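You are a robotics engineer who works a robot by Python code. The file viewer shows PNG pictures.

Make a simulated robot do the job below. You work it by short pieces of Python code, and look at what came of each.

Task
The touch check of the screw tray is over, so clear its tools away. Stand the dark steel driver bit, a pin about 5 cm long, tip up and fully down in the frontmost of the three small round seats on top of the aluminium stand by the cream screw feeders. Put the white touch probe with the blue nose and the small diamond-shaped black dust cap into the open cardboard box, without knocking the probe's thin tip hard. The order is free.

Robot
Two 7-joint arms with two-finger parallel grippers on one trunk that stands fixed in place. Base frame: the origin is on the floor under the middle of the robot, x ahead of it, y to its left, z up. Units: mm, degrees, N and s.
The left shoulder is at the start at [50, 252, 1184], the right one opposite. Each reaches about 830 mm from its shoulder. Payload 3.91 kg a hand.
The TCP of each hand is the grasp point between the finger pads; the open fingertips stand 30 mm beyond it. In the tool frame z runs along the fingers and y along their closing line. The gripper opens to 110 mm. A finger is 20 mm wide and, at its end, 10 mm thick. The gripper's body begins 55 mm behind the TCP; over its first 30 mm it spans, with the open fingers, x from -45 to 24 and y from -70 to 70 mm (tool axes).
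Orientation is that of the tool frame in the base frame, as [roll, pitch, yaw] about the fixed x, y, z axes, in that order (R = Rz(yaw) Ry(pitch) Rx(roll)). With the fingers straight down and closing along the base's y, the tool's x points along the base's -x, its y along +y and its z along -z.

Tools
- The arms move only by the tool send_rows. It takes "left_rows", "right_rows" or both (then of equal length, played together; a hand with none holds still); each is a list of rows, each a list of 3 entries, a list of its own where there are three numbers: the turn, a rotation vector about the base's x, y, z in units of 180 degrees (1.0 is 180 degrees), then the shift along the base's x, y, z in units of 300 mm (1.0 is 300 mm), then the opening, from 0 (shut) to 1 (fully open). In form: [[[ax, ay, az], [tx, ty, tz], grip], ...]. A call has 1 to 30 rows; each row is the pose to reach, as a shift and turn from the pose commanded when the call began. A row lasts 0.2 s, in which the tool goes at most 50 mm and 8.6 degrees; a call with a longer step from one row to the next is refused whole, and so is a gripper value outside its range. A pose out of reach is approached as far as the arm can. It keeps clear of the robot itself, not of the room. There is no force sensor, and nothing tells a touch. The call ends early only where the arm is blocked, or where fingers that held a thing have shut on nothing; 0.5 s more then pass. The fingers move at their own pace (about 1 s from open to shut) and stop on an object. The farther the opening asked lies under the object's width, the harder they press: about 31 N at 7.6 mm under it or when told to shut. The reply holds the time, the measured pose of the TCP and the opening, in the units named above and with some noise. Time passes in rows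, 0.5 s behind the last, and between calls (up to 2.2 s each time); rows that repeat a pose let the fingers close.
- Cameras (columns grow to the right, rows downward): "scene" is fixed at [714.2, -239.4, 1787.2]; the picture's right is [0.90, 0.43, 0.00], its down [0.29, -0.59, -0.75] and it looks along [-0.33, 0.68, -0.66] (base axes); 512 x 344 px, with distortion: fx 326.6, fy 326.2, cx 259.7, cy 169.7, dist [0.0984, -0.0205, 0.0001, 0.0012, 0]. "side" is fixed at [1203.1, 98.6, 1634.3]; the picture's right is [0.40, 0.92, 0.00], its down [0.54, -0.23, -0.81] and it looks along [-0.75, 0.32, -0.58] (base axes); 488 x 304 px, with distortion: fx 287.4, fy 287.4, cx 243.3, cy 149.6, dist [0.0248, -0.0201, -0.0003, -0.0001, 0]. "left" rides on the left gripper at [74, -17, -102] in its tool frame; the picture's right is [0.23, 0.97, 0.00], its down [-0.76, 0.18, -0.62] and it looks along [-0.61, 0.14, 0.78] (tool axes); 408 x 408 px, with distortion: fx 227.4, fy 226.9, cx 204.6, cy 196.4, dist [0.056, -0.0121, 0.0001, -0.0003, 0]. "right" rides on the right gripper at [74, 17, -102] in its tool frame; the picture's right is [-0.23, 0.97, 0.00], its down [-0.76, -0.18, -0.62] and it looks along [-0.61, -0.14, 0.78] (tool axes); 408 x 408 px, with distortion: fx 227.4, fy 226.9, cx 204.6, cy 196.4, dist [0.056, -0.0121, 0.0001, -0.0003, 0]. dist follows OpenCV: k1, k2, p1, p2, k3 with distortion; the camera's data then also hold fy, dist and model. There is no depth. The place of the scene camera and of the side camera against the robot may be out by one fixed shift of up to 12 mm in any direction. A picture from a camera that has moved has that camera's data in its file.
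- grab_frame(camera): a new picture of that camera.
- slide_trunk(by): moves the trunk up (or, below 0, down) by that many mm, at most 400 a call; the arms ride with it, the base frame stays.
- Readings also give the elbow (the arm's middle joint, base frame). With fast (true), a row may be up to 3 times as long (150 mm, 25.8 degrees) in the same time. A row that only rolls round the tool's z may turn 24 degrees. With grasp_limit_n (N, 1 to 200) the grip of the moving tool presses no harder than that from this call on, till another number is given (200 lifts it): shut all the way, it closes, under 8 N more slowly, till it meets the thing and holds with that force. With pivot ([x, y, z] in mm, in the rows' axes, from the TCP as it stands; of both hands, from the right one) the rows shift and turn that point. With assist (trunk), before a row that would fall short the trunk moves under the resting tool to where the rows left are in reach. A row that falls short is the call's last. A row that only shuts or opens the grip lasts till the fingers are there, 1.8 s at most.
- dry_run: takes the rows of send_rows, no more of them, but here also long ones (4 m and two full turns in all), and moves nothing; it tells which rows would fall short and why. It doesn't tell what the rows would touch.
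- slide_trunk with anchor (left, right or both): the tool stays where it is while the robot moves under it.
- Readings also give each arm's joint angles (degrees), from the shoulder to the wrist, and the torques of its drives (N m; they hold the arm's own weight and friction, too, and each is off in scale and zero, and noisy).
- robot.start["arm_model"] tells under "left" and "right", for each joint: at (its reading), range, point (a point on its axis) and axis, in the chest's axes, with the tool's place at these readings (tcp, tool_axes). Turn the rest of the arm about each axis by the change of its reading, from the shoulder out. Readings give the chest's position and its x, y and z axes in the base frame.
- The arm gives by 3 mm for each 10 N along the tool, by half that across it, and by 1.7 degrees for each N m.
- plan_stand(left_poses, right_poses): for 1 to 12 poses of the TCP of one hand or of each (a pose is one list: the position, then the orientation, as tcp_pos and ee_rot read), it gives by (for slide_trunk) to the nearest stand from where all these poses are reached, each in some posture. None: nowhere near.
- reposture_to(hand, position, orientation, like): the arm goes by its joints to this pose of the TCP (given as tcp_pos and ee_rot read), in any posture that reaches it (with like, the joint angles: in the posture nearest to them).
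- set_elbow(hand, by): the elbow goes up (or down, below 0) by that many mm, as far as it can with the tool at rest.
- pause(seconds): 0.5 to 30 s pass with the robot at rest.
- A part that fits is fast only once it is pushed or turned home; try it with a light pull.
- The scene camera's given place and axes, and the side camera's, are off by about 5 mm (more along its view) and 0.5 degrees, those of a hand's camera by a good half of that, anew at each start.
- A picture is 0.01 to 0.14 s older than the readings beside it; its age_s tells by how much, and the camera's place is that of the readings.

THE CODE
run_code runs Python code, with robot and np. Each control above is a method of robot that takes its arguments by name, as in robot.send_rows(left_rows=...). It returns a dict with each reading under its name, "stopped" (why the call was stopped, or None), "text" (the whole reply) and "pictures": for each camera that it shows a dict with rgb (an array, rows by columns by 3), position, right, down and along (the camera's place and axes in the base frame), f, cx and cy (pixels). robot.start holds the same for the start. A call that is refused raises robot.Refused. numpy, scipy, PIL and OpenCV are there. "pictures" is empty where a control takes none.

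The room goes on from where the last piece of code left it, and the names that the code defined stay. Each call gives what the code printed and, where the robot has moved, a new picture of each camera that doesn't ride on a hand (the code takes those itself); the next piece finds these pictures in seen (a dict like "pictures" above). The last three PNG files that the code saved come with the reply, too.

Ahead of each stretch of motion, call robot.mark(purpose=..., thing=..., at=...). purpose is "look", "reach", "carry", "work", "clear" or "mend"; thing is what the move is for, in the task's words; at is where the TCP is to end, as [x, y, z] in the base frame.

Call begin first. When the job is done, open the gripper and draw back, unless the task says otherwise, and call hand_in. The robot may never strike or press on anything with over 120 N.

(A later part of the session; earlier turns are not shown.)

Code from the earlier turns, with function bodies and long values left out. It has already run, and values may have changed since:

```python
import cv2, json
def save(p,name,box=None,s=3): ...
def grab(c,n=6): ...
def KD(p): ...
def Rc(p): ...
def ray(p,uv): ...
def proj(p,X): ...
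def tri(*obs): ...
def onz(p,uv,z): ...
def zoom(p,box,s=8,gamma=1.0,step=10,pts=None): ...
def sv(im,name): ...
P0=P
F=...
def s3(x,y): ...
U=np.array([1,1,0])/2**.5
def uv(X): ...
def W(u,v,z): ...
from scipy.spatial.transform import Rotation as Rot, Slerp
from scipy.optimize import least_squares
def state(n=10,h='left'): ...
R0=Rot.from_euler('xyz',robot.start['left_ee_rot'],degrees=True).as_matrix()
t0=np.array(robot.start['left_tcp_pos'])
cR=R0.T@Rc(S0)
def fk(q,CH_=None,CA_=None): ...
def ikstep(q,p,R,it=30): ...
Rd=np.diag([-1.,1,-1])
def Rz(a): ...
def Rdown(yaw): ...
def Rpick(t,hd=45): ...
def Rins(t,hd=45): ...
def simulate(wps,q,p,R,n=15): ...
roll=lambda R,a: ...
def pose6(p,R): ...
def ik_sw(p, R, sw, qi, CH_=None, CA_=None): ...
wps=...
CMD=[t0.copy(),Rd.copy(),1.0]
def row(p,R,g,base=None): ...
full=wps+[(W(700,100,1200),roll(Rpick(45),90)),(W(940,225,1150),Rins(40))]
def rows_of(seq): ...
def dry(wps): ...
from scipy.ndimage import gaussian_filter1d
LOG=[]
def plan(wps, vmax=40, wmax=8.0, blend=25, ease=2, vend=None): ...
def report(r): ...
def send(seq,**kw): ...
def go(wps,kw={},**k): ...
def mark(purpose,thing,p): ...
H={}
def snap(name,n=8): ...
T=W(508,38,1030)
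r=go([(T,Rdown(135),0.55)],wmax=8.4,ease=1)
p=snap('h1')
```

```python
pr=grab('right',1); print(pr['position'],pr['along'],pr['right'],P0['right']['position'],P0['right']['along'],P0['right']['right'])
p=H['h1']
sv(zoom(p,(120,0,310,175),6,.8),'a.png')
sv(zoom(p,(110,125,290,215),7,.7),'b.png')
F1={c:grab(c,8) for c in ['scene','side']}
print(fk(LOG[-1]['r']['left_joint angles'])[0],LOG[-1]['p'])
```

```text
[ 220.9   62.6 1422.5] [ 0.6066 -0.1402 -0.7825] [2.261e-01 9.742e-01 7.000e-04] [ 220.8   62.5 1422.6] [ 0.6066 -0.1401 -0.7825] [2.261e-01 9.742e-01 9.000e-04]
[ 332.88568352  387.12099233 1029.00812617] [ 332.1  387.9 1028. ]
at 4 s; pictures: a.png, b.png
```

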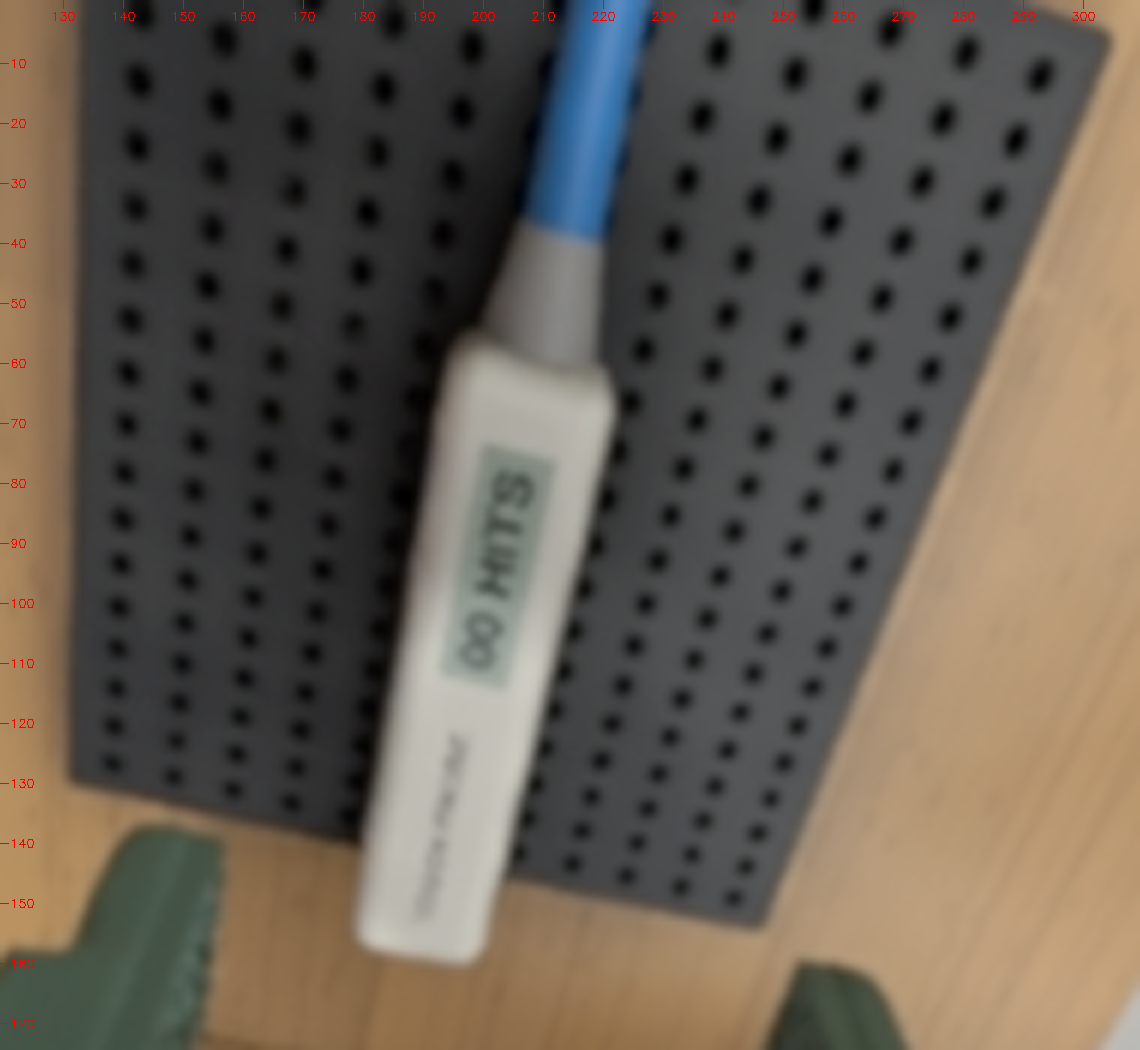

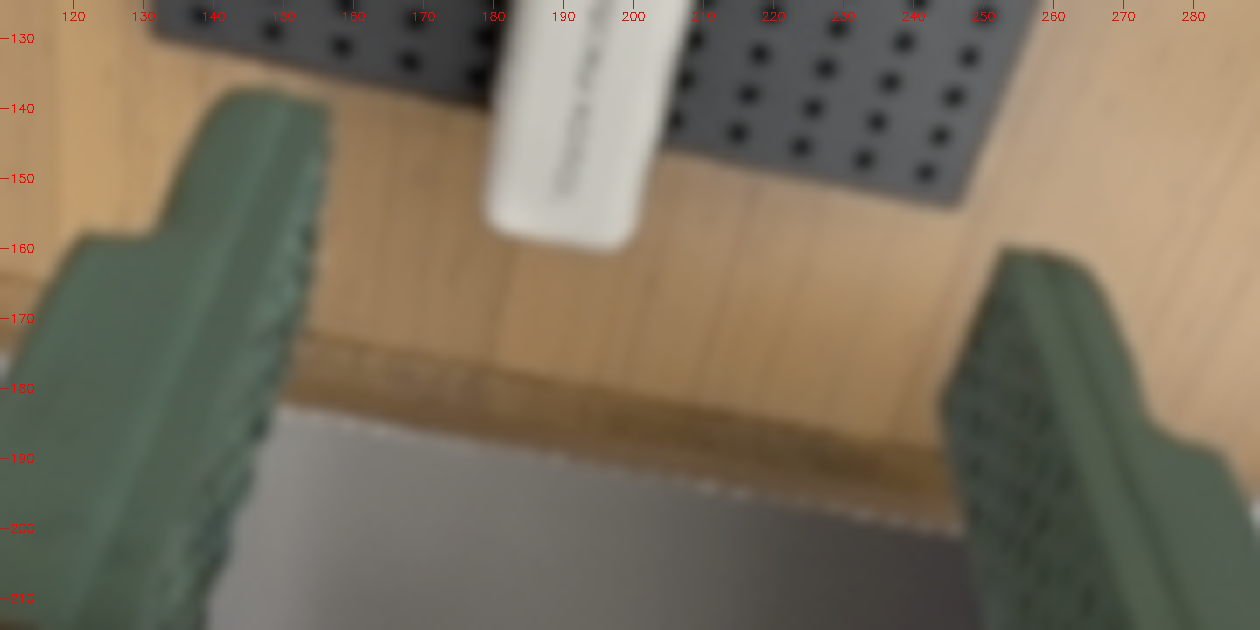

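```python
H['left']=P0['left'];H['left'].update(tcp=t0,R=R0,w=110.2)
VW=dict(scene=P0['scene'],side=P0['side'],right=P0['right'])
F['tr3']['h1']=(130.7,130.2);F['tr4']['h1']=(246.8,154.7);F['tr1']['h1']=(305.2,5.3)
F['tr1']['right']=(318.2,58.8)
F['pgrey']['h1']=(213.4,36)
F['disp']=dict(h1=(201,94),left=(212,102.2),right=(387.8,38.5),scene=(243.4,225))
FING=[((116.2,130.5),(10,-55.1,30)),((116.6,159),(-10,-55.1,30)),((286.6,166.4),(10,55.1,30)),((275.3,188.5),(-10,55.1,30)),
((156.4,139.3),(10,-30.75,30)),((252.7,159.2),(10,30.75,30)),((243.3,182.3),(-10,30.75,30))]
CT0=np.array([74,-17,-102.]); 
def camfrom(p,pos,R):
    q=dict(p);q['position']=pos;q['right'],q['down'],q['along']=R.T;return q
def rv(d): return Rot.from_rotvec(np.radians(d)).as_matrix()
def pj(p,pos,R,X):
    Xc=(np.atleast_2d(X)-pos)@R; x=Xc[:,0]/Xc[:,2];y=Xc[:,1]/Xc[:,2];r2=x*x+y*y;k1,k2,p1,p2,_=p['dist'];g=1+k1*r2+k2*r2*r2
    return np.c_[p['f']*(x*g+2*p1*x*y+p2*(r2+2*x*x))+p['cx'],p['fy']*(y*g+p1*(r2+2*y*y)+2*p2*x*y)+p['cy']]
def BA(F,verbose=True,sp=.7,sr=.15,planes=[]):
    hv=[k for k in H if any(k in v for v in F.values())]; names=list(F); views=list(VW)+hv
    cR0=Rot.from_matrix([H[k]['R'].T@Rc(H[k]) for k in H]).mean().as_matrix()
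    allv={**VW,**H}
    X0=np.array([tri(*[(allv[c],u) for c,u in F[n].items()])[0] for n in names])
    obs={c:([i for i,n in enumerate(names) if c in F[n]],np.array([F[n][c] for n in names if c in F[n]])) for c in views}
    nv=len(views)
    def cams(x):
        ct=CT0+x[0:3];cr=rv(x[3:6])@cR0;out={}
        for i,c in enumerate(views):
            d=x[9+6*i:15+6*i];p=allv[c]
            if c in VW: out[c]=(p['position']+d[:3]+(x[6:9] if c!='right' else 0),rv(d[3:])@Rc(p))
            else:
                R=rv(d[3:])@p['R'];out[c]=(p['tcp']+d[:3]+R@ct,R@cr,p['tcp']+d[:3],R)
        return ct,cr,out
    def f(x):
        ct,cr,cs=cams(x);X=x[9+6*nv:].reshape(-1,3)
        e=[x[0:3]/2,x[3:6]/.25,x[6:9]/7]
        for i,c in enumerate(views):
            d=x[9+6*i:15+6*i];a,b=(2,.25) if c=='right' else (4,.35) if c in VW else (sp,sr)
            e+=[d[:3]/a,d[3:]/b]
            if len(obs[c][0]): e.append(((pj(allv[c],*cs[c][:2],X[obs[c][0]])-obs[c][1])/.4).ravel())
        e.append(((pj(H['left'],ct,cr,np.array([a[1] for a in FING]))-np.array([a[0] for a in FING]))/.5).ravel())
        for pl in planes:
            z=X[[names.index(n) for n in pl],2];e.append((z-z.mean())/.15)
        return np.concatenate(e)
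    r=least_squares(f,np.r_[np.zeros(9+6*nv),X0.ravel()],loss='soft_l1',f_scale=2)
    ct,cr,cs=cams(r.x);X=r.x[9+6*nv:].reshape(-1,3)
    sd=np.sqrt(np.diag(np.linalg.inv(r.jac.T@r.jac)))
    C={c:camfrom(allv[c],*cs[c][:2]) for c in views}
    for c in hv: C[c]['tcp'],C[c]['R']=cs[c][2:]
    if verbose:
        print('handeye',r.x[:6].round(2),'shift',r.x[6:9].round(1),'cost',round(r.cost,1))
        print('fing',(pj(H['left'],ct,cr,np.array([a[1] for a in FING]))-np.array([a[0] for a in FING])).round(1).tolist())
        for i,c in enumerate(views): print(' ',c,r.x[9+6*i:15+6*i].round(2))
        for i,n in enumerate(names):
            if not n.startswith('_'): print(n,uv(X[i]),sd[9+6*nv+3*i:][:3].round(1),{c:round(float(np.linalg.norm(proj(C[c],X[i])[0]-u)),1) for c,u in F[n].items()})
    return ct,cr,C,dict(zip(names,X))
CT,CR,C,XS=BA(F,planes=[['tr1','tr2','tr3','tr4'],['cap1','cap2']])
zt=XS['disp'][2]
for px in [(194.5,60),(221.7,66),(179,154),(200,157),(189,159.3),(208,60)]: print(px,uv(onz(C['h1'],px,zt-2)))
```

```text
handeye [ 0.34  0.37  0.17 -0.29  0.15  0.25] shift [  2.  -11.    1.1] cost 40.1
fing [[-0.1, -0.3], [0.1, 0.3], [0.5, -0.7], [-0.7, 0.8], [1.2, -0.2], [-0.4, -0.5], [-1.0, 0.9]]
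  scene [ 0.51 -2.27  1.48 -0.08  0.1   0.06]
  side [ 0.13 -0.64 -1.09 -0.15 -0.12  0.11]
  right [ 3.35  1.36 -5.92 -0.04 -0.13 -0.16]
  h1 [-0.14 -0.38  0.04 -0.08 -0.04  0.02]
  left [-0.2   0.3   0.36  0.05  0.01 -0.02]
bit_tip [ 468.6 -120.6  865.5] [1.1 1.1 2.5] {'scene': 0.3, 'side': 0.0, 'left': 0.0, 'right': 0.2}
bit_mid [ 496.7 -120.3  866.4] [1.1 1.1 2.6] {'scene': 0.4, 'side': 0.4, 'left': 0.2, 'right': 0.4}
bit_end [ 521.8 -120.2  862.6] [1.2 1.2 2.8] {'scene': 0.2, 'left': 0.1, 'right': 0.1}
ptip [512.9 -85.6 885.9] [1.1 1.1 2.5] {'scene': 0.6, 'side': 0.3, 'left': 0.3, 'right': 0.3}
pblue [512.9 -64.9 886.5] [1.  1.1 2.5] {'scene': 0.4, 'side': 0.2, 'left': 0.4, 'right': 0.4}
pgrey [513.3 -20.5 887.2] [0.8 0.8 2.4] {'scene': 0.7, 'side': 0.4, 'left': 0.2, 'right': 0.8, 'h1': 0.5}
tr1 [441.6 -57.  870.4] [0.9 1.  2. ] {'scene': 0.6, 'side': 0.8, 'left': 0.2, 'right': 0.4, 'h1': 0.4}
tr2 [586.2 -58.  870.4] [1.1 1.1 2. ] {'scene': 0.5, 'left': 0.2, 'right': 0.2}
tr3 [585.1  88.2 870.5] [0.9 1.2 2. ] {'scene': 0.3, 'left': 0.7, 'h1': 0.4}
tr4 [441.1  88.  870.5] [1.1 0.9 2. ] {'scene': 0.4, 'side': 0.2, 'left': 0.3, 'h1': 0.1}
cap1 [ 516.5 -205.   865.2] [1.3 1.2 2.5] {'scene': 0.4, 'side': 0.3, 'left': 0.3, 'right': 0.4}
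cap2 [ 516.5 -265.1  865.1] [1.5 1.3 2.5] {'scene': 0.3, 'side': 0.3, 'left': 0.0, 'right': 0.2}
caph [ 516.2 -227.2  868.2] [1.4 1.3 2.6] {'scene': 0.1, 'side': 0.3, 'left': 0.5, 'right': 0.3}
disp [514.2  25.1 894.1] [0.8 0.9 2.5] {'h1': 0.3, 'left': 0.3, 'right': 0.4, 'scene': 0.2}
(194.5, 60) [ 5.259e+02 -7.000e-01  8.921e+02]
(221.7, 66) [501.   -1.8 892.1]
(179, 154) [525.2  94.5 892.1]
(200, 157) [500.6  92.8 892.1]
(189, 159.3) [512.6  98.8 892.1]
(208, 60) [514.1  -3.5 892.1]
at 4 s; pictures: none, as the robot has not moved
```

```python
np.set_printoptions(suppress=True)
T=W(512,39,912)
mark('reach','touch probe',T)
r=go([(T,Rdown(135),0.45)],vmax=35)
p=snap('h2'); sv(zoom(p,(0,0,408,270),3,.8,step=20),'a.png')
```

```text
6 rows
t 5.7 stopped None | tcp uv [511.   37.9 908.6] err [ 0.  -1.5 -3.4] rot err [-0.    0.14  0.1 ] w 49.7
  q [-11.5, 130.4, -4.7, 129.8, -86.6, 36.4, 4.1] tau [12.77, 8.42, 3.03, -0.26, -0.1, -0.14, 0.0] elbow uv [ 496.   221.4 1347.1] chest [32.6, 0.3, 1192.0]
 cam in tool(read) [  72.7  -18.5 -104.1]  in cmd [  73.9  -17.8 -100.5] rot [-0.17 -0.07 -0.12]
at 6 s; pictures: scene, side, a.png
```

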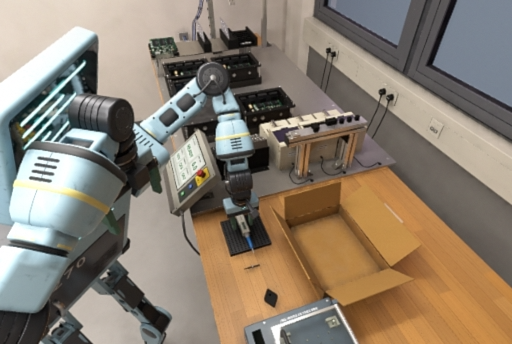

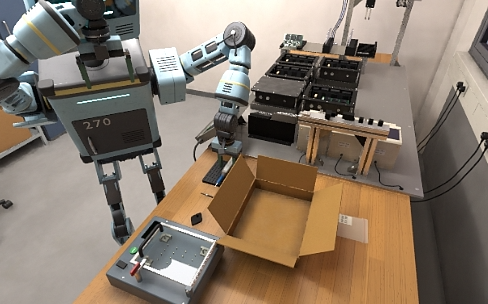

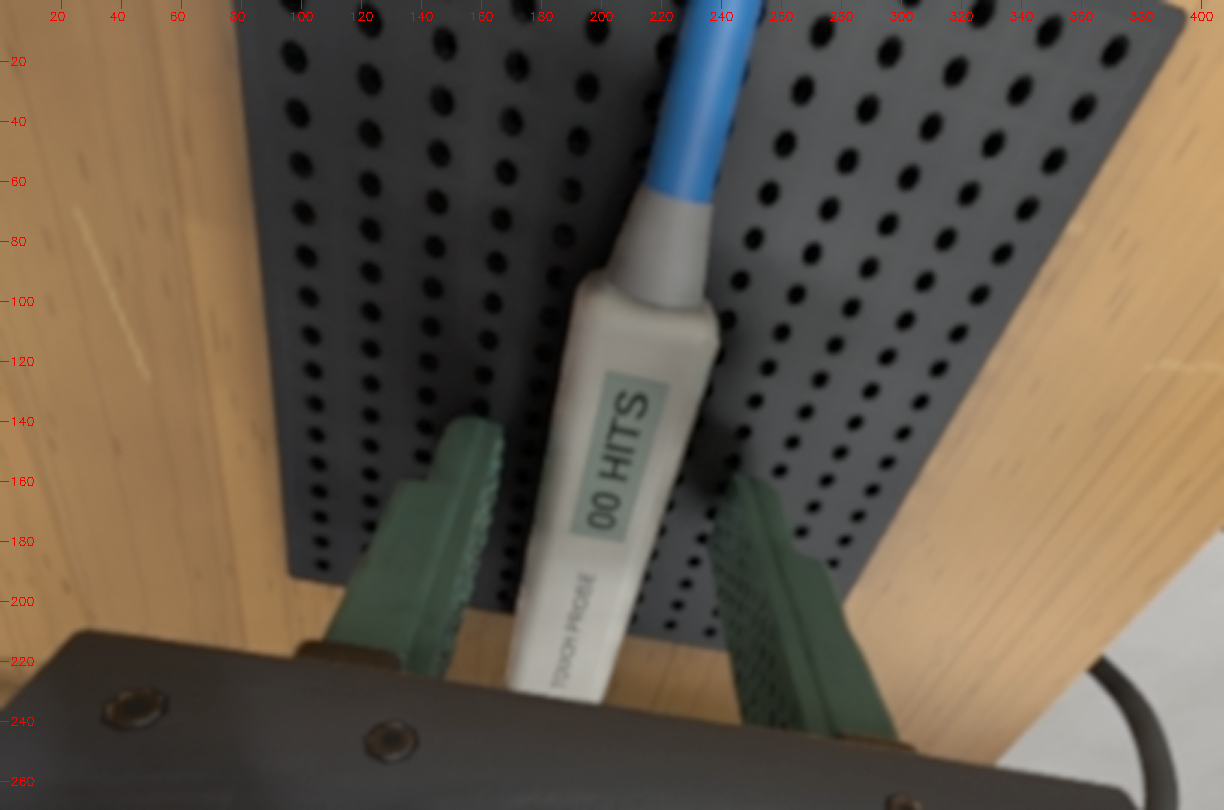

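```python
def gray(p): return p['rgb'].astype(float).mean(2)
def blobs(p):
    g=gray(p); bg=cv2.morphologyEx(g,cv2.MORPH_CLOSE,cv2.getStructuringElement(cv2.MORPH_ELLIPSE,(15,15)))
    d=(bg-g)/(bg+3); m=((d>.35)&(bg<90)).astype(np.uint8)
    n,lab,st,ce=cv2.connectedComponentsWithStats(m); out=[]
    yy,xx=np.mgrid[:g.shape[0],:g.shape[1]]
    for i in range(1,n):
        x,y,w,h,a=st[i]
        if 4<=a<130 and y>1 and max(w,h)<1.8*min(w,h) and y+h<215:
            mm=cv2.dilate((lab==i).astype(np.uint8),np.ones((3,3)))>0; ww=np.clip(d[mm]-.15,0,1)
            out.append(((xx[mm]*ww).sum()/ww.sum(),(yy[mm]*ww).sum()/ww.sum()))
    return np.array(out)
b1=blobs(H['h1']);b2=blobs(H['h2'])
w1=np.array([onz(H['h1'],b,872) for b in b1]);w2=np.array([onz(H['h2'],b,872) for b in b2])
M=[]
for i,w in enumerate(w2):
    d=np.linalg.norm(w1-w,axis=1);j=d.argmin()
    if d[j]<3.5 and abs(w@U-513)>25: M.append((b1[j],b2[i]))
XX=[tri((H['h1'],a),(H['h2'],b)) for a,b in M]
A=np.array([uv(x[0]) for x in XX]);print(len(M),np.mean([x[1][0] for x in XX]));print(A[::6])
co=np.linalg.lstsq(np.c_[A[:,0]-513,A[:,1]-15,np.ones(len(A))],A[:,2],rcond=None)[0];print(co)
# grid PnP
def gridfit(p,b):
    w=np.array([uv(onz(p,x,872)) for x in b]); return w
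print(np.sort(A[:,0]).round(0));print(np.sort(A[:,1]).round(0))
```

```text
107 0.14485981308411217
[[462.4 -49.6 869.6]
 [474.  -42.1 869.2]
 [577.8 -12.2 872.2]
 [485.4 -27.1 868.7]
 [462.2 -27.2 869.2]
 [474.  -19.7 869.3]
 [450.7 -19.8 869.4]
 [578.3  17.7 870.6]
 [462.2  -4.9 869.3]
 [566.6  25.  870.5]
 [450.4   2.6 868.9]
 [485.6  17.6 869.3]
 [462.2  17.4 869.5]
 [555.1  47.8 869.2]
 [566.6  54.9 870.2]
 [462.2  39.7 869.7]
 [485.4  54.8 869.4]
 [485.4  69.7 869.4]]
[  0.0140229   -0.00689318 869.86123445]
[450. 450. 450. 450. 450. 451. 451. 451. 451. 451. 451. 451. 451. 451.
 451. 462. 462. 462. 462. 462. 462. 462. 462. 462. 462. 462. 462. 462.
 462. 474. 474. 474. 474. 474. 474. 474. 474. 474. 474. 474. 474. 474.
 485. 485. 485. 485. 485. 485. 485. 485. 485. 485. 485. 485. 485. 486.
 486. 486. 486. 486. 543. 544. 544. 544. 544. 544. 544. 544. 555. 555.
 555. 555. 555. 555. 555. 555. 555. 555. 555. 566. 566. 566. 566. 566.
 566. 567. 567. 567. 567. 567. 567. 567. 578. 578. 578. 578. 578. 578.
 578. 578. 578. 578. 578. 578. 578. 578. 578.]
[-50. -50. -42. -42. -42. -42. -35. -35. -35. -35. -27. -27. -27. -27.
 -27. -27. -20. -20. -20. -20. -20. -20. -20. -20. -12. -12. -12. -12.
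 -12. -12. -12. -12.  -5.  -5.  -5.  -5.  -5.  -5.  -5.  -5.   3.   3.
   3.   3.   3.   3.   3.   3.  10.  10.  10.  10.  10.  10.  10.  10.
  17.  18.  18.  18.  18.  18.  18.  18.  25.  25.  25.  25.  25.  25.
  25.  25.  32.  32.  32.  32.  32.  33.  33.  40.  40.  40.  40.  41.
  41.  47.  47.  47.  47.  48.  48.  54.  55.  55.  55.  62.  62.  62.
  70.  70.  70.  77.  77.  77.  84.  85.  85.]
at 6 s; pictures: none, as the robot has not moved
```

```python
a_=np.array([-0.6066,0.1401,0.7825]);a_/=np.linalg.norm(a_);r_=np.cross([0,0,1],a_);r_=-r_/np.linalg.norm(r_);CRN=np.array([r_,np.cross(a_,r_),a_]).T;print(CRN.T)
def setpose(p):
    p['R']=Rc(p)@CRN.T;p['tcp']=p['position']-p['R']@CT0
for k in H:
    H[k]['read']=(H[k]['tcp'],H[k]['R']);setpose(H[k]);print(k,uv(H[k]['tcp']),uv(H[k]['read'][0]),Rot.from_matrix(H[k]['R']).as_euler('xyz',degrees=True).round(2))
def snap(name,n=8):
    p=grab('left',n); p['read']=(LOG[-1]['p'],LOG[-1]['R']);p['cmd']=LOG[-1]['cmd'];p['w']=LOG[-1]['r']['left_width'];setpose(p);H[name]=p
    print(' cam-tcp uv',uv(p['tcp']),'minus cmd',uv(p['tcp']-CMD[0]),'rot',np.degrees(Rot.from_matrix(p['R']@CMD[1].T).as_rotvec()).round(2))
    return p
for i,(a,b) in enumerate(M[::5]): F['_t%d'%i]=dict(h1=tuple(a),h2=tuple(b))
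F['tr3']['h2']=(96,191.7);F['tr1']['h2']=(395.5,3.3);F['disp']['h2']=(206,153.7)
F['scr1']=dict(h1=(95,44),h2=(24.5,68));F['scr2']=dict(h1=(104.5,82.5),h2=(49.5,127.3))
PL=[['tr1','tr2','tr3','tr4']+[k for k in F if k.startswith('_t')],['cap1','cap2'],['scr1','scr2']]
CT,CR,C,XS=BA(F,planes=PL,sp=.5,sr=.1)
for px in [(191.3,100),(239.3,112),(168.7,225),(201.5,230)]: print(px,uv(onz(C['h2'],px,892)))
print(uv(C['h2']['tcp']))
```

```text
[[ 0.22503547  0.97435057 -0.        ]
 [-0.76246828  0.17609925 -0.62260034]
 [-0.60663099  0.14010716  0.78253998]]
h1 [ 508.5   39.5 1028.7] [ 509.1   39.5 1028. ] [-179.87    0.33  -44.75]
left [ 430.2   54.2 1356.7] [ 428.2   54.1 1356.9] [-179.87    0.22 -179.74]
h2 [512.2  39.1 910.7] [511.   37.9 908.6] [179.86   0.09 -44.72]
handeye [ 0.11  0.8  -0.1  -0.14  0.27  0.2 ] shift [  2.  -10.6   1. ] cost 50.4
fing [[-0.1, -0.2], [0.1, 0.4], [0.5, -0.7], [-0.6, 0.8], [1.2, -0.2], [-0.4, -0.5], [-1.0, 0.9]]
  scene [ 0.58 -2.27  1.46 -0.06  0.09  0.09]
  side [ 0.06 -0.58 -1.13 -0.14 -0.12  0.12]
  right [ 3.53  1.57 -6.37 -0.03 -0.15 -0.13]
  h1 [ 0.06  0.16 -0.02  0.   -0.03 -0.01]
  left [-0.19  0.17  0.17  0.03  0.03 -0.01]
  h2 [-0.05 -0.4   0.06 -0.01  0.    0.02]
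bit_tip [ 468.9 -120.4  865.7] [0.9 0.8 1.9] {'scene': 0.3, 'side': 0.0, 'left': 0.0, 'right': 0.2}
bit_mid [ 496.9 -120.1  866.5] [0.9 0.9 1.9] {'scene': 0.4, 'side': 0.4, 'left': 0.2, 'right': 0.4}
bit_end [ 522.  -120.   862.8] [1.  1.  2.2] {'scene': 0.1, 'left': 0.1, 'right': 0.1}
ptip [513.1 -85.4 886. ] [0.9 0.9 1.9] {'scene': 0.6, 'side': 0.3, 'left': 0.3, 'right': 0.3}
pblue [513.1 -64.8 886.6] [0.8 0.9 1.8] {'scene': 0.3, 'side': 0.2, 'left': 0.4, 'right': 0.4}
pgrey [513.5 -20.3 887.2] [0.5 0.5 1.7] {'scene': 0.7, 'side': 0.5, 'left': 0.2, 'right': 0.8, 'h1': 0.5}
tr1 [441.9 -57.  870.6] [0.5 0.6 1. ] {'scene': 0.6, 'side': 0.8, 'left': 0.2, 'right': 0.4, 'h1': 0.5, 'h2': 0.1}
tr2 [586.3 -57.8 870.6] [0.9 0.9 1. ] {'scene': 0.4, 'left': 0.2, 'right': 0.3}
tr3 [585.3  88.4 870.6] [0.5 0.8 1. ] {'scene': 0.3, 'left': 0.6, 'h1': 0.5, 'h2': 0.2}
tr4 [441.4  88.1 870.6] [0.8 0.6 1. ] {'scene': 0.3, 'side': 0.2, 'left': 0.5, 'h1': 0.2}
cap1 [ 516.8 -204.7  865.2] [1.1 1.  1.8] {'scene': 0.4, 'side': 0.3, 'left': 0.3, 'right': 0.4}
cap2 [ 516.9 -264.9  865.2] [1.2 1.  1.8] {'scene': 0.3, 'side': 0.2, 'left': 0.0, 'right': 0.2}
caph [ 516.5 -226.9  868.3] [1.2 1.  2. ] {'scene': 0.1, 'side': 0.3, 'left': 0.5, 'right': 0.3}
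disp [513.5  24.8 895. ] [0.6 0.5 1.3] {'h1': 1.2, 'left': 0.0, 'right': 0.5, 'scene': 0.1, 'h2': 0.6}
scr1 [622.9  14.  859.3] [0.6 1.1 1.8] {'h1': 0.4, 'h2': 0.3}
scr2 [616.   47.7 859.3] [0.5 1.2 1.8] {'h1': 0.6, 'h2': 0.4}
(191.3, 100) [526.9  -1.2 892. ]
(239.3, 112) [501.5  -1.  892. ]
(168.7, 225) [526.4  90.4 892. ]
(201.5, 230) [501.2  90.2 892. ]
[511.8  38.9 910.7]
at 6 s; pictures: none, as the robot has not moved
```

```python
T=W(513.8,39,909)
mark('reach','touch probe',T)
r=send([(T,Rdown(135),0.33),(T,Rdown(135),0.0)],grasp_limit_n=20)
p=snap('h3'); sv(zoom(p,(0,0,408,270),3,.8,step=20),'a.png')
for u in (740,755,770):
    print(u,dry([(W(514,39,1090),Rdown(135)),(W(u,-116,1090),Rdown(135)),(W(u,-116,902),Rdown(135))]))
```

```text
2 rows
t 7.0 stopped None | tcp uv [513.6  38.5 907.8] err [ 0.2 -0.5 -1.2] rot err [-0.    0.14  0.  ] w 25.3
  q [-11.8, 130.0, -4.9, 129.3, -86.6, 36.3, 3.5] tau [12.4, 8.8, 3.04, -0.4, -0.1, -0.03, 0.02] elbow uv [ 492.9  222.4 1345.2] chest [32.3, 0.1, 1192.0]
 cam-tcp uv [513.9  40.9 908.9] minus cmd [ 0.1  1.9 -0.1] rot [-0.02  0.16  0.27]
740 every row is in reach
755 every row is in reach
770 every row is in reach
at 7 s; pictures: scene, side, a.png
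```

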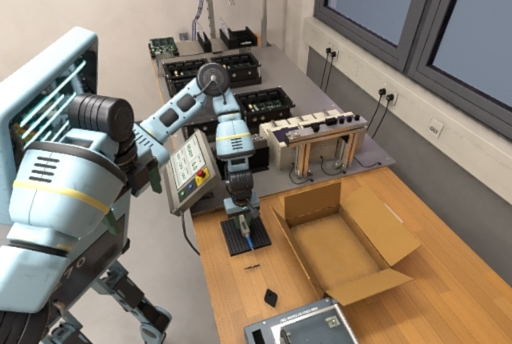

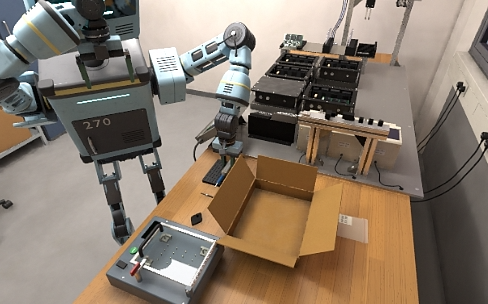

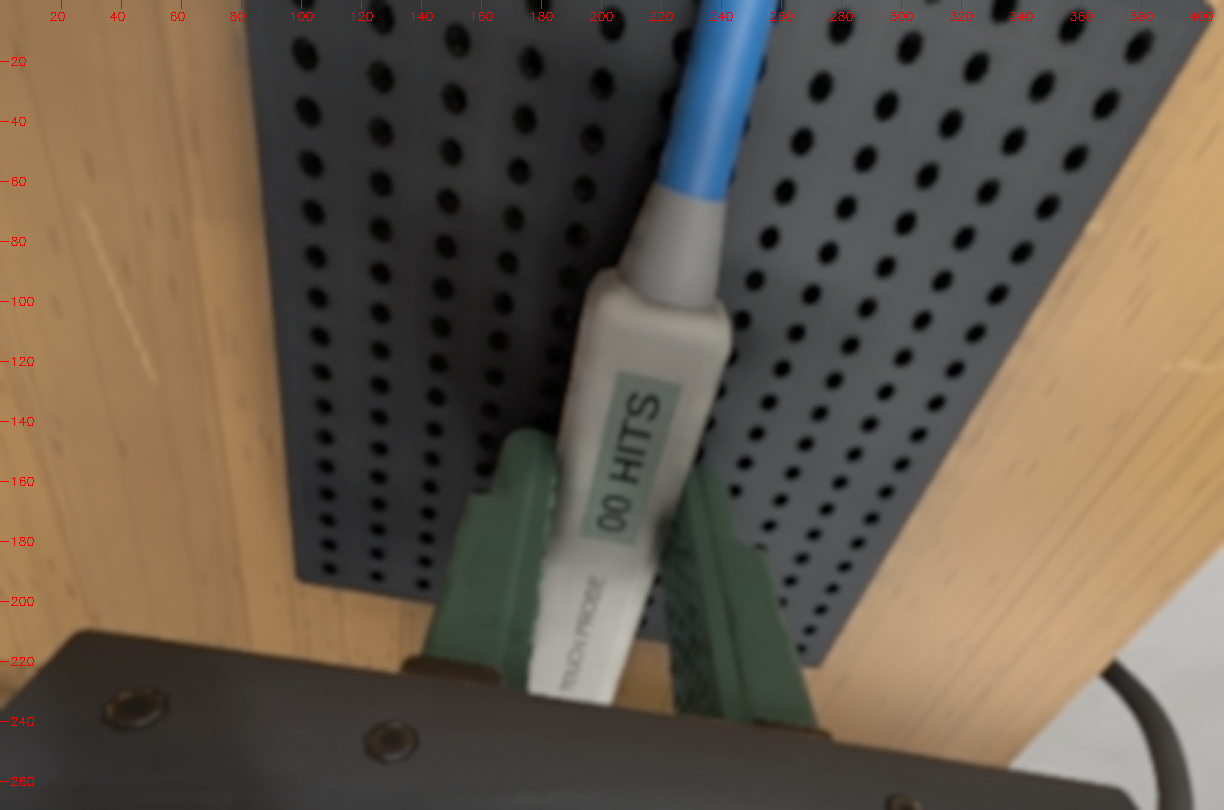

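```python
T=W(765,-116,945)
mark('carry','touch probe',T)
r=go([(W(514,39,1098),Rdown(135),0),(W(765,-116,1092),Rdown(135),0),(T,Rdown(135),0)],vmax=40,blend=28)
p=snap('h4'); sv(zoom(p,(0,0,408,270),3,.8,step=20),'a.png')
F1={c:grab(c,8) for c in ['scene','side']}
sv(zoom(F1['scene'],(260,130,430,320),6),'b.png');sv(zoom(F1['side'],(195,110,355,275),6),'c.png')
```

```text
17 rows
t 10.8 stopped None | tcp uv [ 765.2 -114.6  942.8] err [-0.9  1.1 -2.2] rot err [-0.    0.14  0.  ] w 25.3
  q [-55.2, 144.2, 39.7, 47.3, -51.0, 68.8, -45.9] tau [24.85, 1.42, 3.29, -3.41, -0.09, -0.12, -0.01] elbow uv [ 534.6   71.5 1227.5] chest [32.1, 0.3, 1193.0]
 cam-tcp uv [ 765.7 -112.8  943.7] minus cmd [ 0.7  3.2 -1.3] rot [-0.03  0.17  0.27]
at 11 s; pictures: scene, side, a.png, b.png, c.png
```

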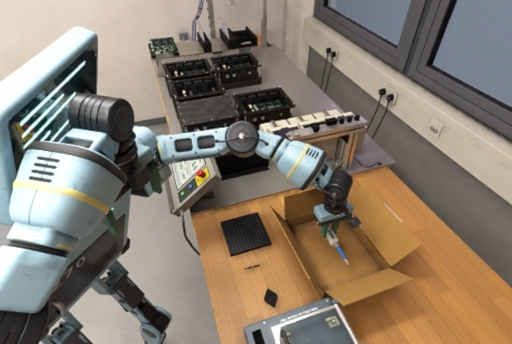

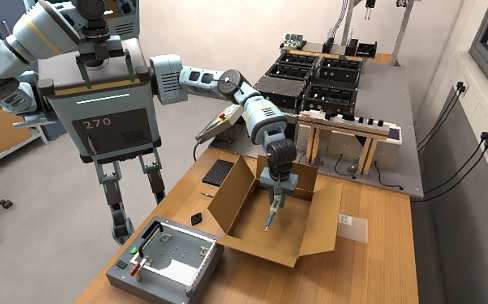

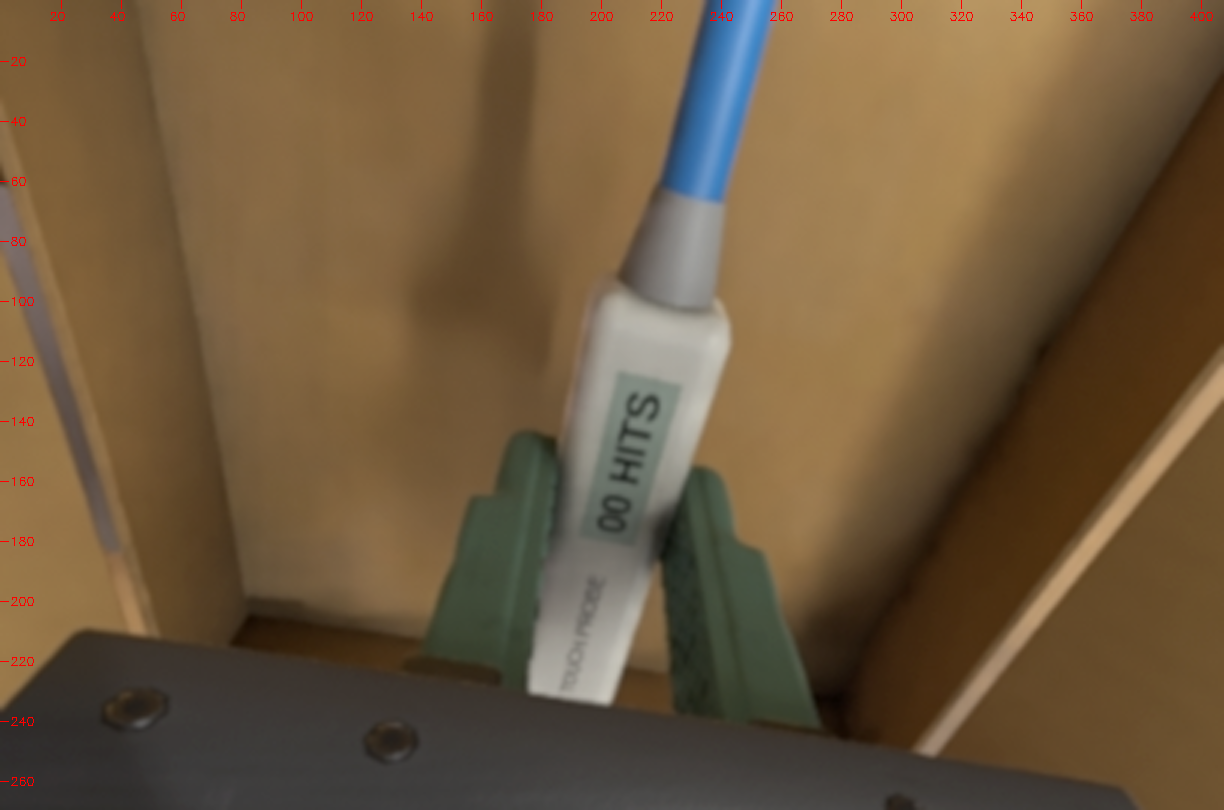

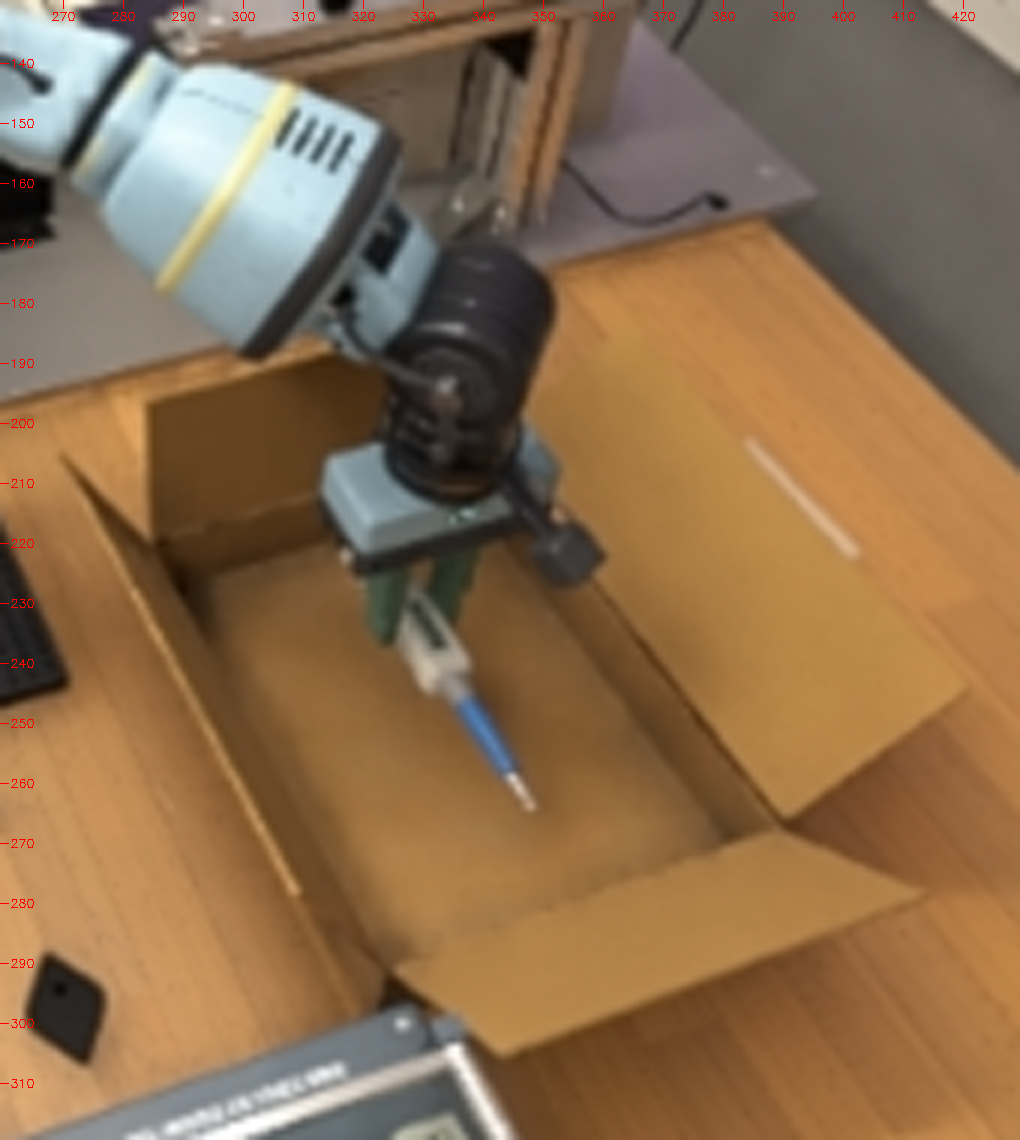

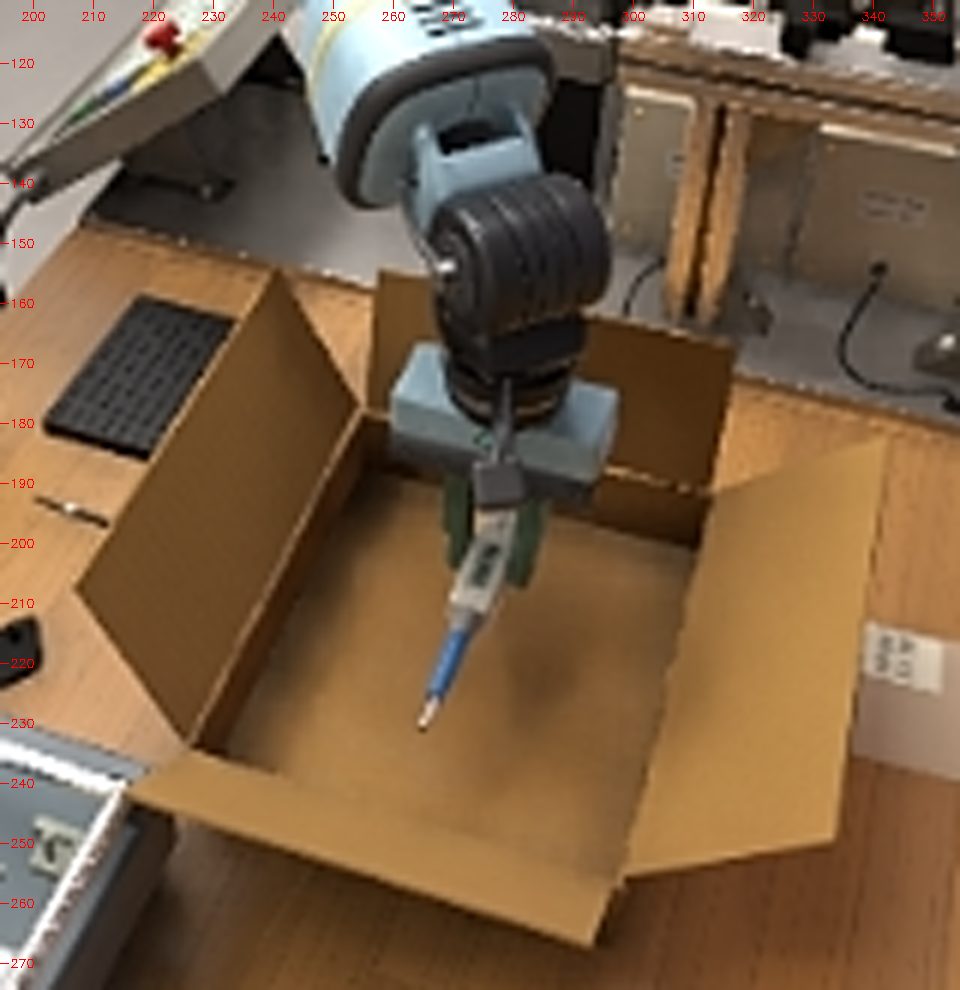

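```python
def cam(p,tcp=None,R=None):
    tcp=p['tcp'] if tcp is None else tcp;R=p['R'] if R is None else R
    return camfrom(p,tcp+R@CT,R@CR)
p=H['h4'];c4=cam(p,(p['tcp']+p['read'][0])/2)
sv(np.hstack([zoom(P0['scene'],(280,190,350,235),9,.8),zoom(P0['side'],(250,165,320,210),9,.8)]),'a.png')
X,e=tri((c4,(82,205)),(C['scene'],(339.7,212.3)));print(uv(X),e)
for z in (860,864,868,872):
    print(z,'left edge v: h4',uv(onz(c4,(82,205),z))[:2],uv(onz(c4,(140,213),z))[1],'side',uv(onz(C['side'],(310,201),z))[1],uv(onz(C['side'],(258,188.2),z))[1],'back edge u: h4',uv(onz(c4,(46,0),z))[0],'scene',uv(onz(C['scene'],(380,268),z))[0],'front u',uv(onz(c4,(400,37),z))[0],uv(onz(C['side'],(231.5,235),z))[0])
print(uv(tri((C['scene'],(348.3,264.3)),(C['side'],(264.5,231)))[0]))
```

```text
[862.7 -25.1 882.4] [2.4, 2.4]
860 left edge v: h4 [870.9  -5.3] -6.8 side -4.3 -11.1 back edge u: h4 874.3 scene 879.8 front u 654.1 655.8
864 left edge v: h4 [869.1  -9.3] -10.7 side -8.3 -15.1 back edge u: h4 872.4 scene 877.4 front u 656.8 657.1
868 left edge v: h4 [867.1 -13.2] -14.6 side -12.4 -19.2 back edge u: h4 870.4 scene 875.0 front u 659.7 658.4
872 left edge v: h4 [865.2 -17.1] -18.5 side -16.5 -23.2 back edge u: h4 868.4 scene 872.7 front u 662.3 659.7
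[ 763.  -240.2  919. ]
at 11 s; pictures: a.png
```

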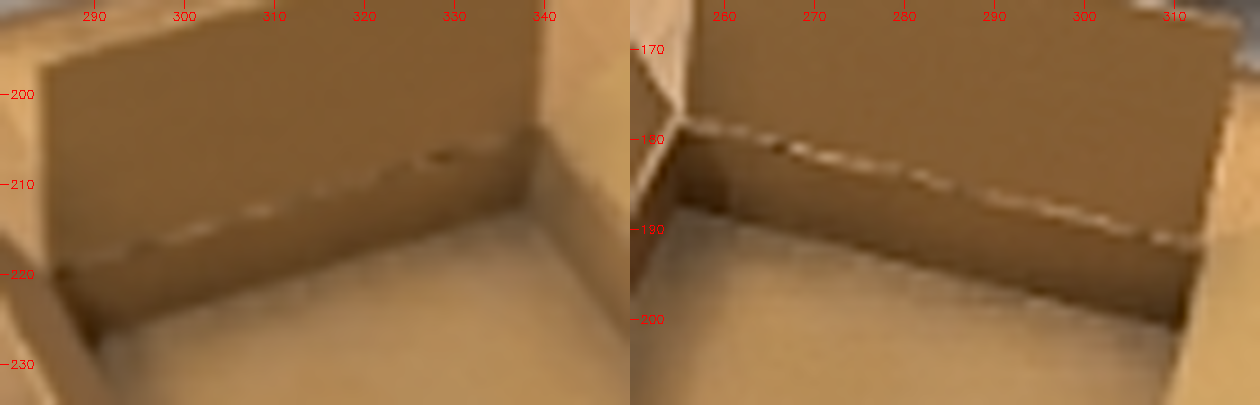

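```python
for rim,foot in [({'scene':(339.3,203.7),'side':(313.5,191.8)},{'scene':(337.8,212.3),'h4':(82,205)}),({'scene':(286,219.2),'side':(255.3,178.5)},{'scene':(290,228),'side':(255,187.3)})]:
    cc={**C,'h4':c4}
    X,e=tri(*[(cc[k],v) for k,v in rim.items()]);print('rim',uv(X),e)
    Y,e=tri(*[(cc[k],v) for k,v in foot.items()]);print('foot',uv(Y),e)
    for k,v in foot.items():
        o,d=ray(cc[k],v);s=(X-o)[:2]@d[:2]/(d[:2]@d[:2]);print(k,uv(o+s*d))
```

```text
rim [869.3  -5.2 909.1] [0.5, 0.5]
foot [871.3  -5.1 860.2] [0.4, 0.4]
scene [870.6  -6.3 862.2]
h4 [870.7  -5.9 860.6]
rim [654.5 -18.1 915.4] [2.2, 2.2]
foot [661.5 -40.  891.5] [1.8, 1.8]
scene [668.8 -25.5 874.3]
side [653.3 -18.5 867.8]
at 11 s; pictures: none, as the robot has not moved
```

```python
T=W(767,-114,902.5)
mark('carry','touch probe',T)
R=Rdown(135)
r=send([(W(767,-114,z),R,0) for z in (936,922,912,906.5,904,902.5)])
p=snap('h5'); sv(zoom(p,(0,0,408,270),3,.8,step=20),'a.png')
```

```text
6 rows
t 12.3 stopped None | tcp uv [ 768.6 -112.9  901.6] err [ 0.3  1.9 -0.9] rot err [-0.    0.14  0.  ] w 25.3
  q [-61.1, 145.6, 40.2, 42.8, -49.6, 66.2, -48.2] tau [25.26, 1.21, 3.23, -3.48, -0.05, -0.14, -0.05] elbow uv [ 535.6   59.9 1197.2] chest [32.0, 0.3, 1192.9]
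 cam-tcp uv [ 769.  -111.4  902.1] minus cmd [ 2.   2.6 -0.4] rot [0.03 0.11 0.21]
at 12 s; pictures: scene, side, a.png
```

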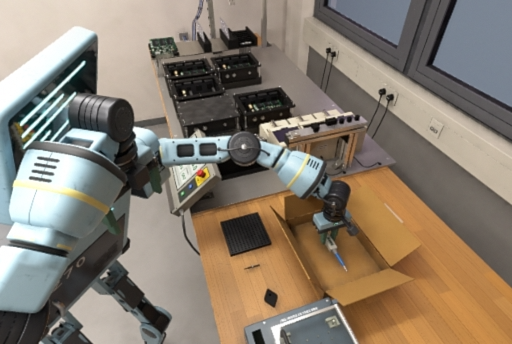

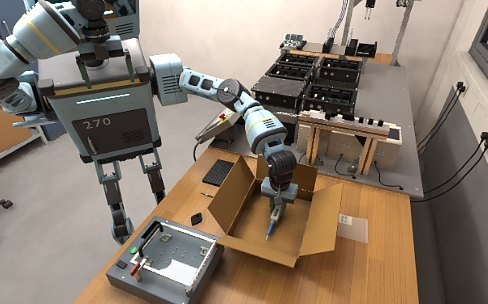

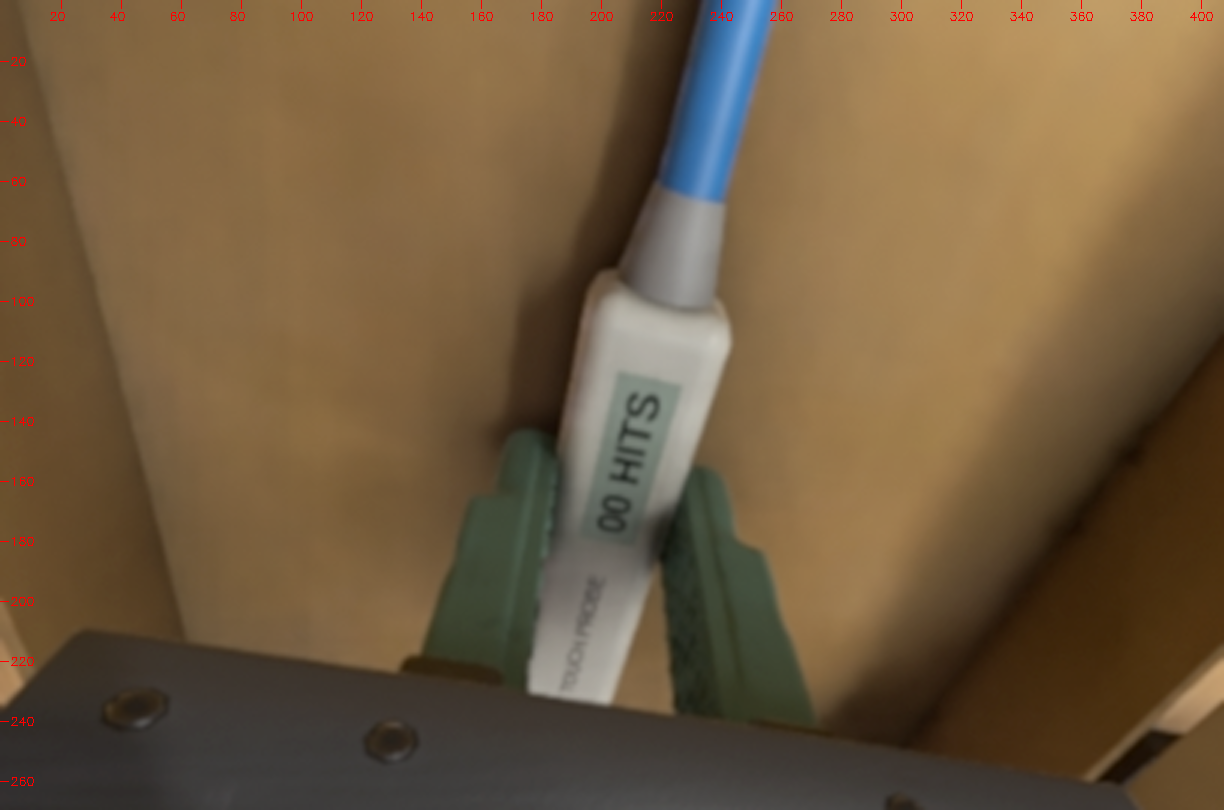

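```python
from scipy.ndimage import map_coordinates, gaussian_filter
def edgepts(p,a,b,n=20,hw=5,sign=0):
    g=gaussian_filter(gray(p),.6);a=np.array(a,float);b=np.array(b,float);d=(b-a)/np.linalg.norm(b-a);nn=np.array([d[1],-d[0]]);out=[]
    s=np.arange(-hw,hw,.05)
    for t in np.linspace(0,1,n):
        c=a+(b-a)*t;pr=np.mean([map_coordinates(g,[(c+k*d)[1]+s*nn[1],(c+k*d)[0]+s*nn[0]],order=3) for k in (-2,-1,0,1,2)],0)
        dd=np.gradient(pr);dd=abs(dd) if sign==0 else dd*sign
        out.append(c+s[dd.argmax()]*nn)
    return np.array(out)
E={('h4','b'):edgepts(H['h4'],(48,15),(80,190)),('h5','b'):edgepts(H['h5'],(10,15),(60,205)),('h4','f'):edgepts(H['h4'],(400,37),(330,143)),('h5','f'):edgepts(H['h5'],(402,120),(330,208))}
cc={k:cam(H[k],*H[k]['cmd'][:2]) for k in ('h4','h5')}
for z in (858,861,864,867):
    m={k:np.median([onz(cc[k[0]],x,z)@U for x in v]) for k,v in E.items()}
    print(z,{k:round(v,1) for k,v in m.items()},round(m['h4','b']-m['h4','f'],2),round(m['h5','b']-m['h5','f'],2))
```

```text
858 {('h4', 'b'): np.float64(875.1), ('h5', 'b'): np.float64(873.5), ('h4', 'f'): np.float64(652.1), ('h5', 'f'): np.float64(653.2)} 222.99 220.37
861 {('h4', 'b'): np.float64(873.6), ('h5', 'b'): np.float64(871.7), ('h4', 'f'): np.float64(654.1), ('h5', 'f'): np.float64(655.8)} 219.45 215.88
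864 {('h4', 'b'): np.float64(872.1), ('h5', 'b'): np.float64(869.9), ('h4', 'f'): np.float64(656.2), ('h5', 'f'): np.float64(658.5)} 215.92 211.39
867 {('h4', 'b'): np.float64(870.6), ('h5', 'b'): np.float64(868.0), ('h4', 'f'): np.float64(658.2), ('h5', 'f'): np.float64(661.1)} 212.31 206.83
at 12 s; pictures: none, as the robot has not moved
```

```python
T=W(767,-114,899.7)
mark('carry','touch probe',T)
r=send([(T,R,0)])
p=snap('h6'); sv(zoom(p,(0,0,408,270),3,.8,step=20),'a.png')
```

```text
1 rows
t 12.8 stopped None | tcp uv [ 767.2 -112.7  897.9] err [-0.8  1.1 -1.8] rot err [-0.    0.14  0.  ] w 25.3
  q [-61.4, 145.7, 40.2, 42.6, -49.5, 66.0, -48.2] tau [25.23, 1.42, 2.98, -3.56, -0.03, -0.1, -0.05] elbow uv [ 538.7   62.2 1196.5] chest [32.0, 0.3, 1192.9]
 cam-tcp uv [ 768.7 -110.6  899.1] minus cmd [ 1.7  3.4 -0.6] rot [0.05 0.16 0.32]
at 13 s; pictures: scene, side, a.png
```

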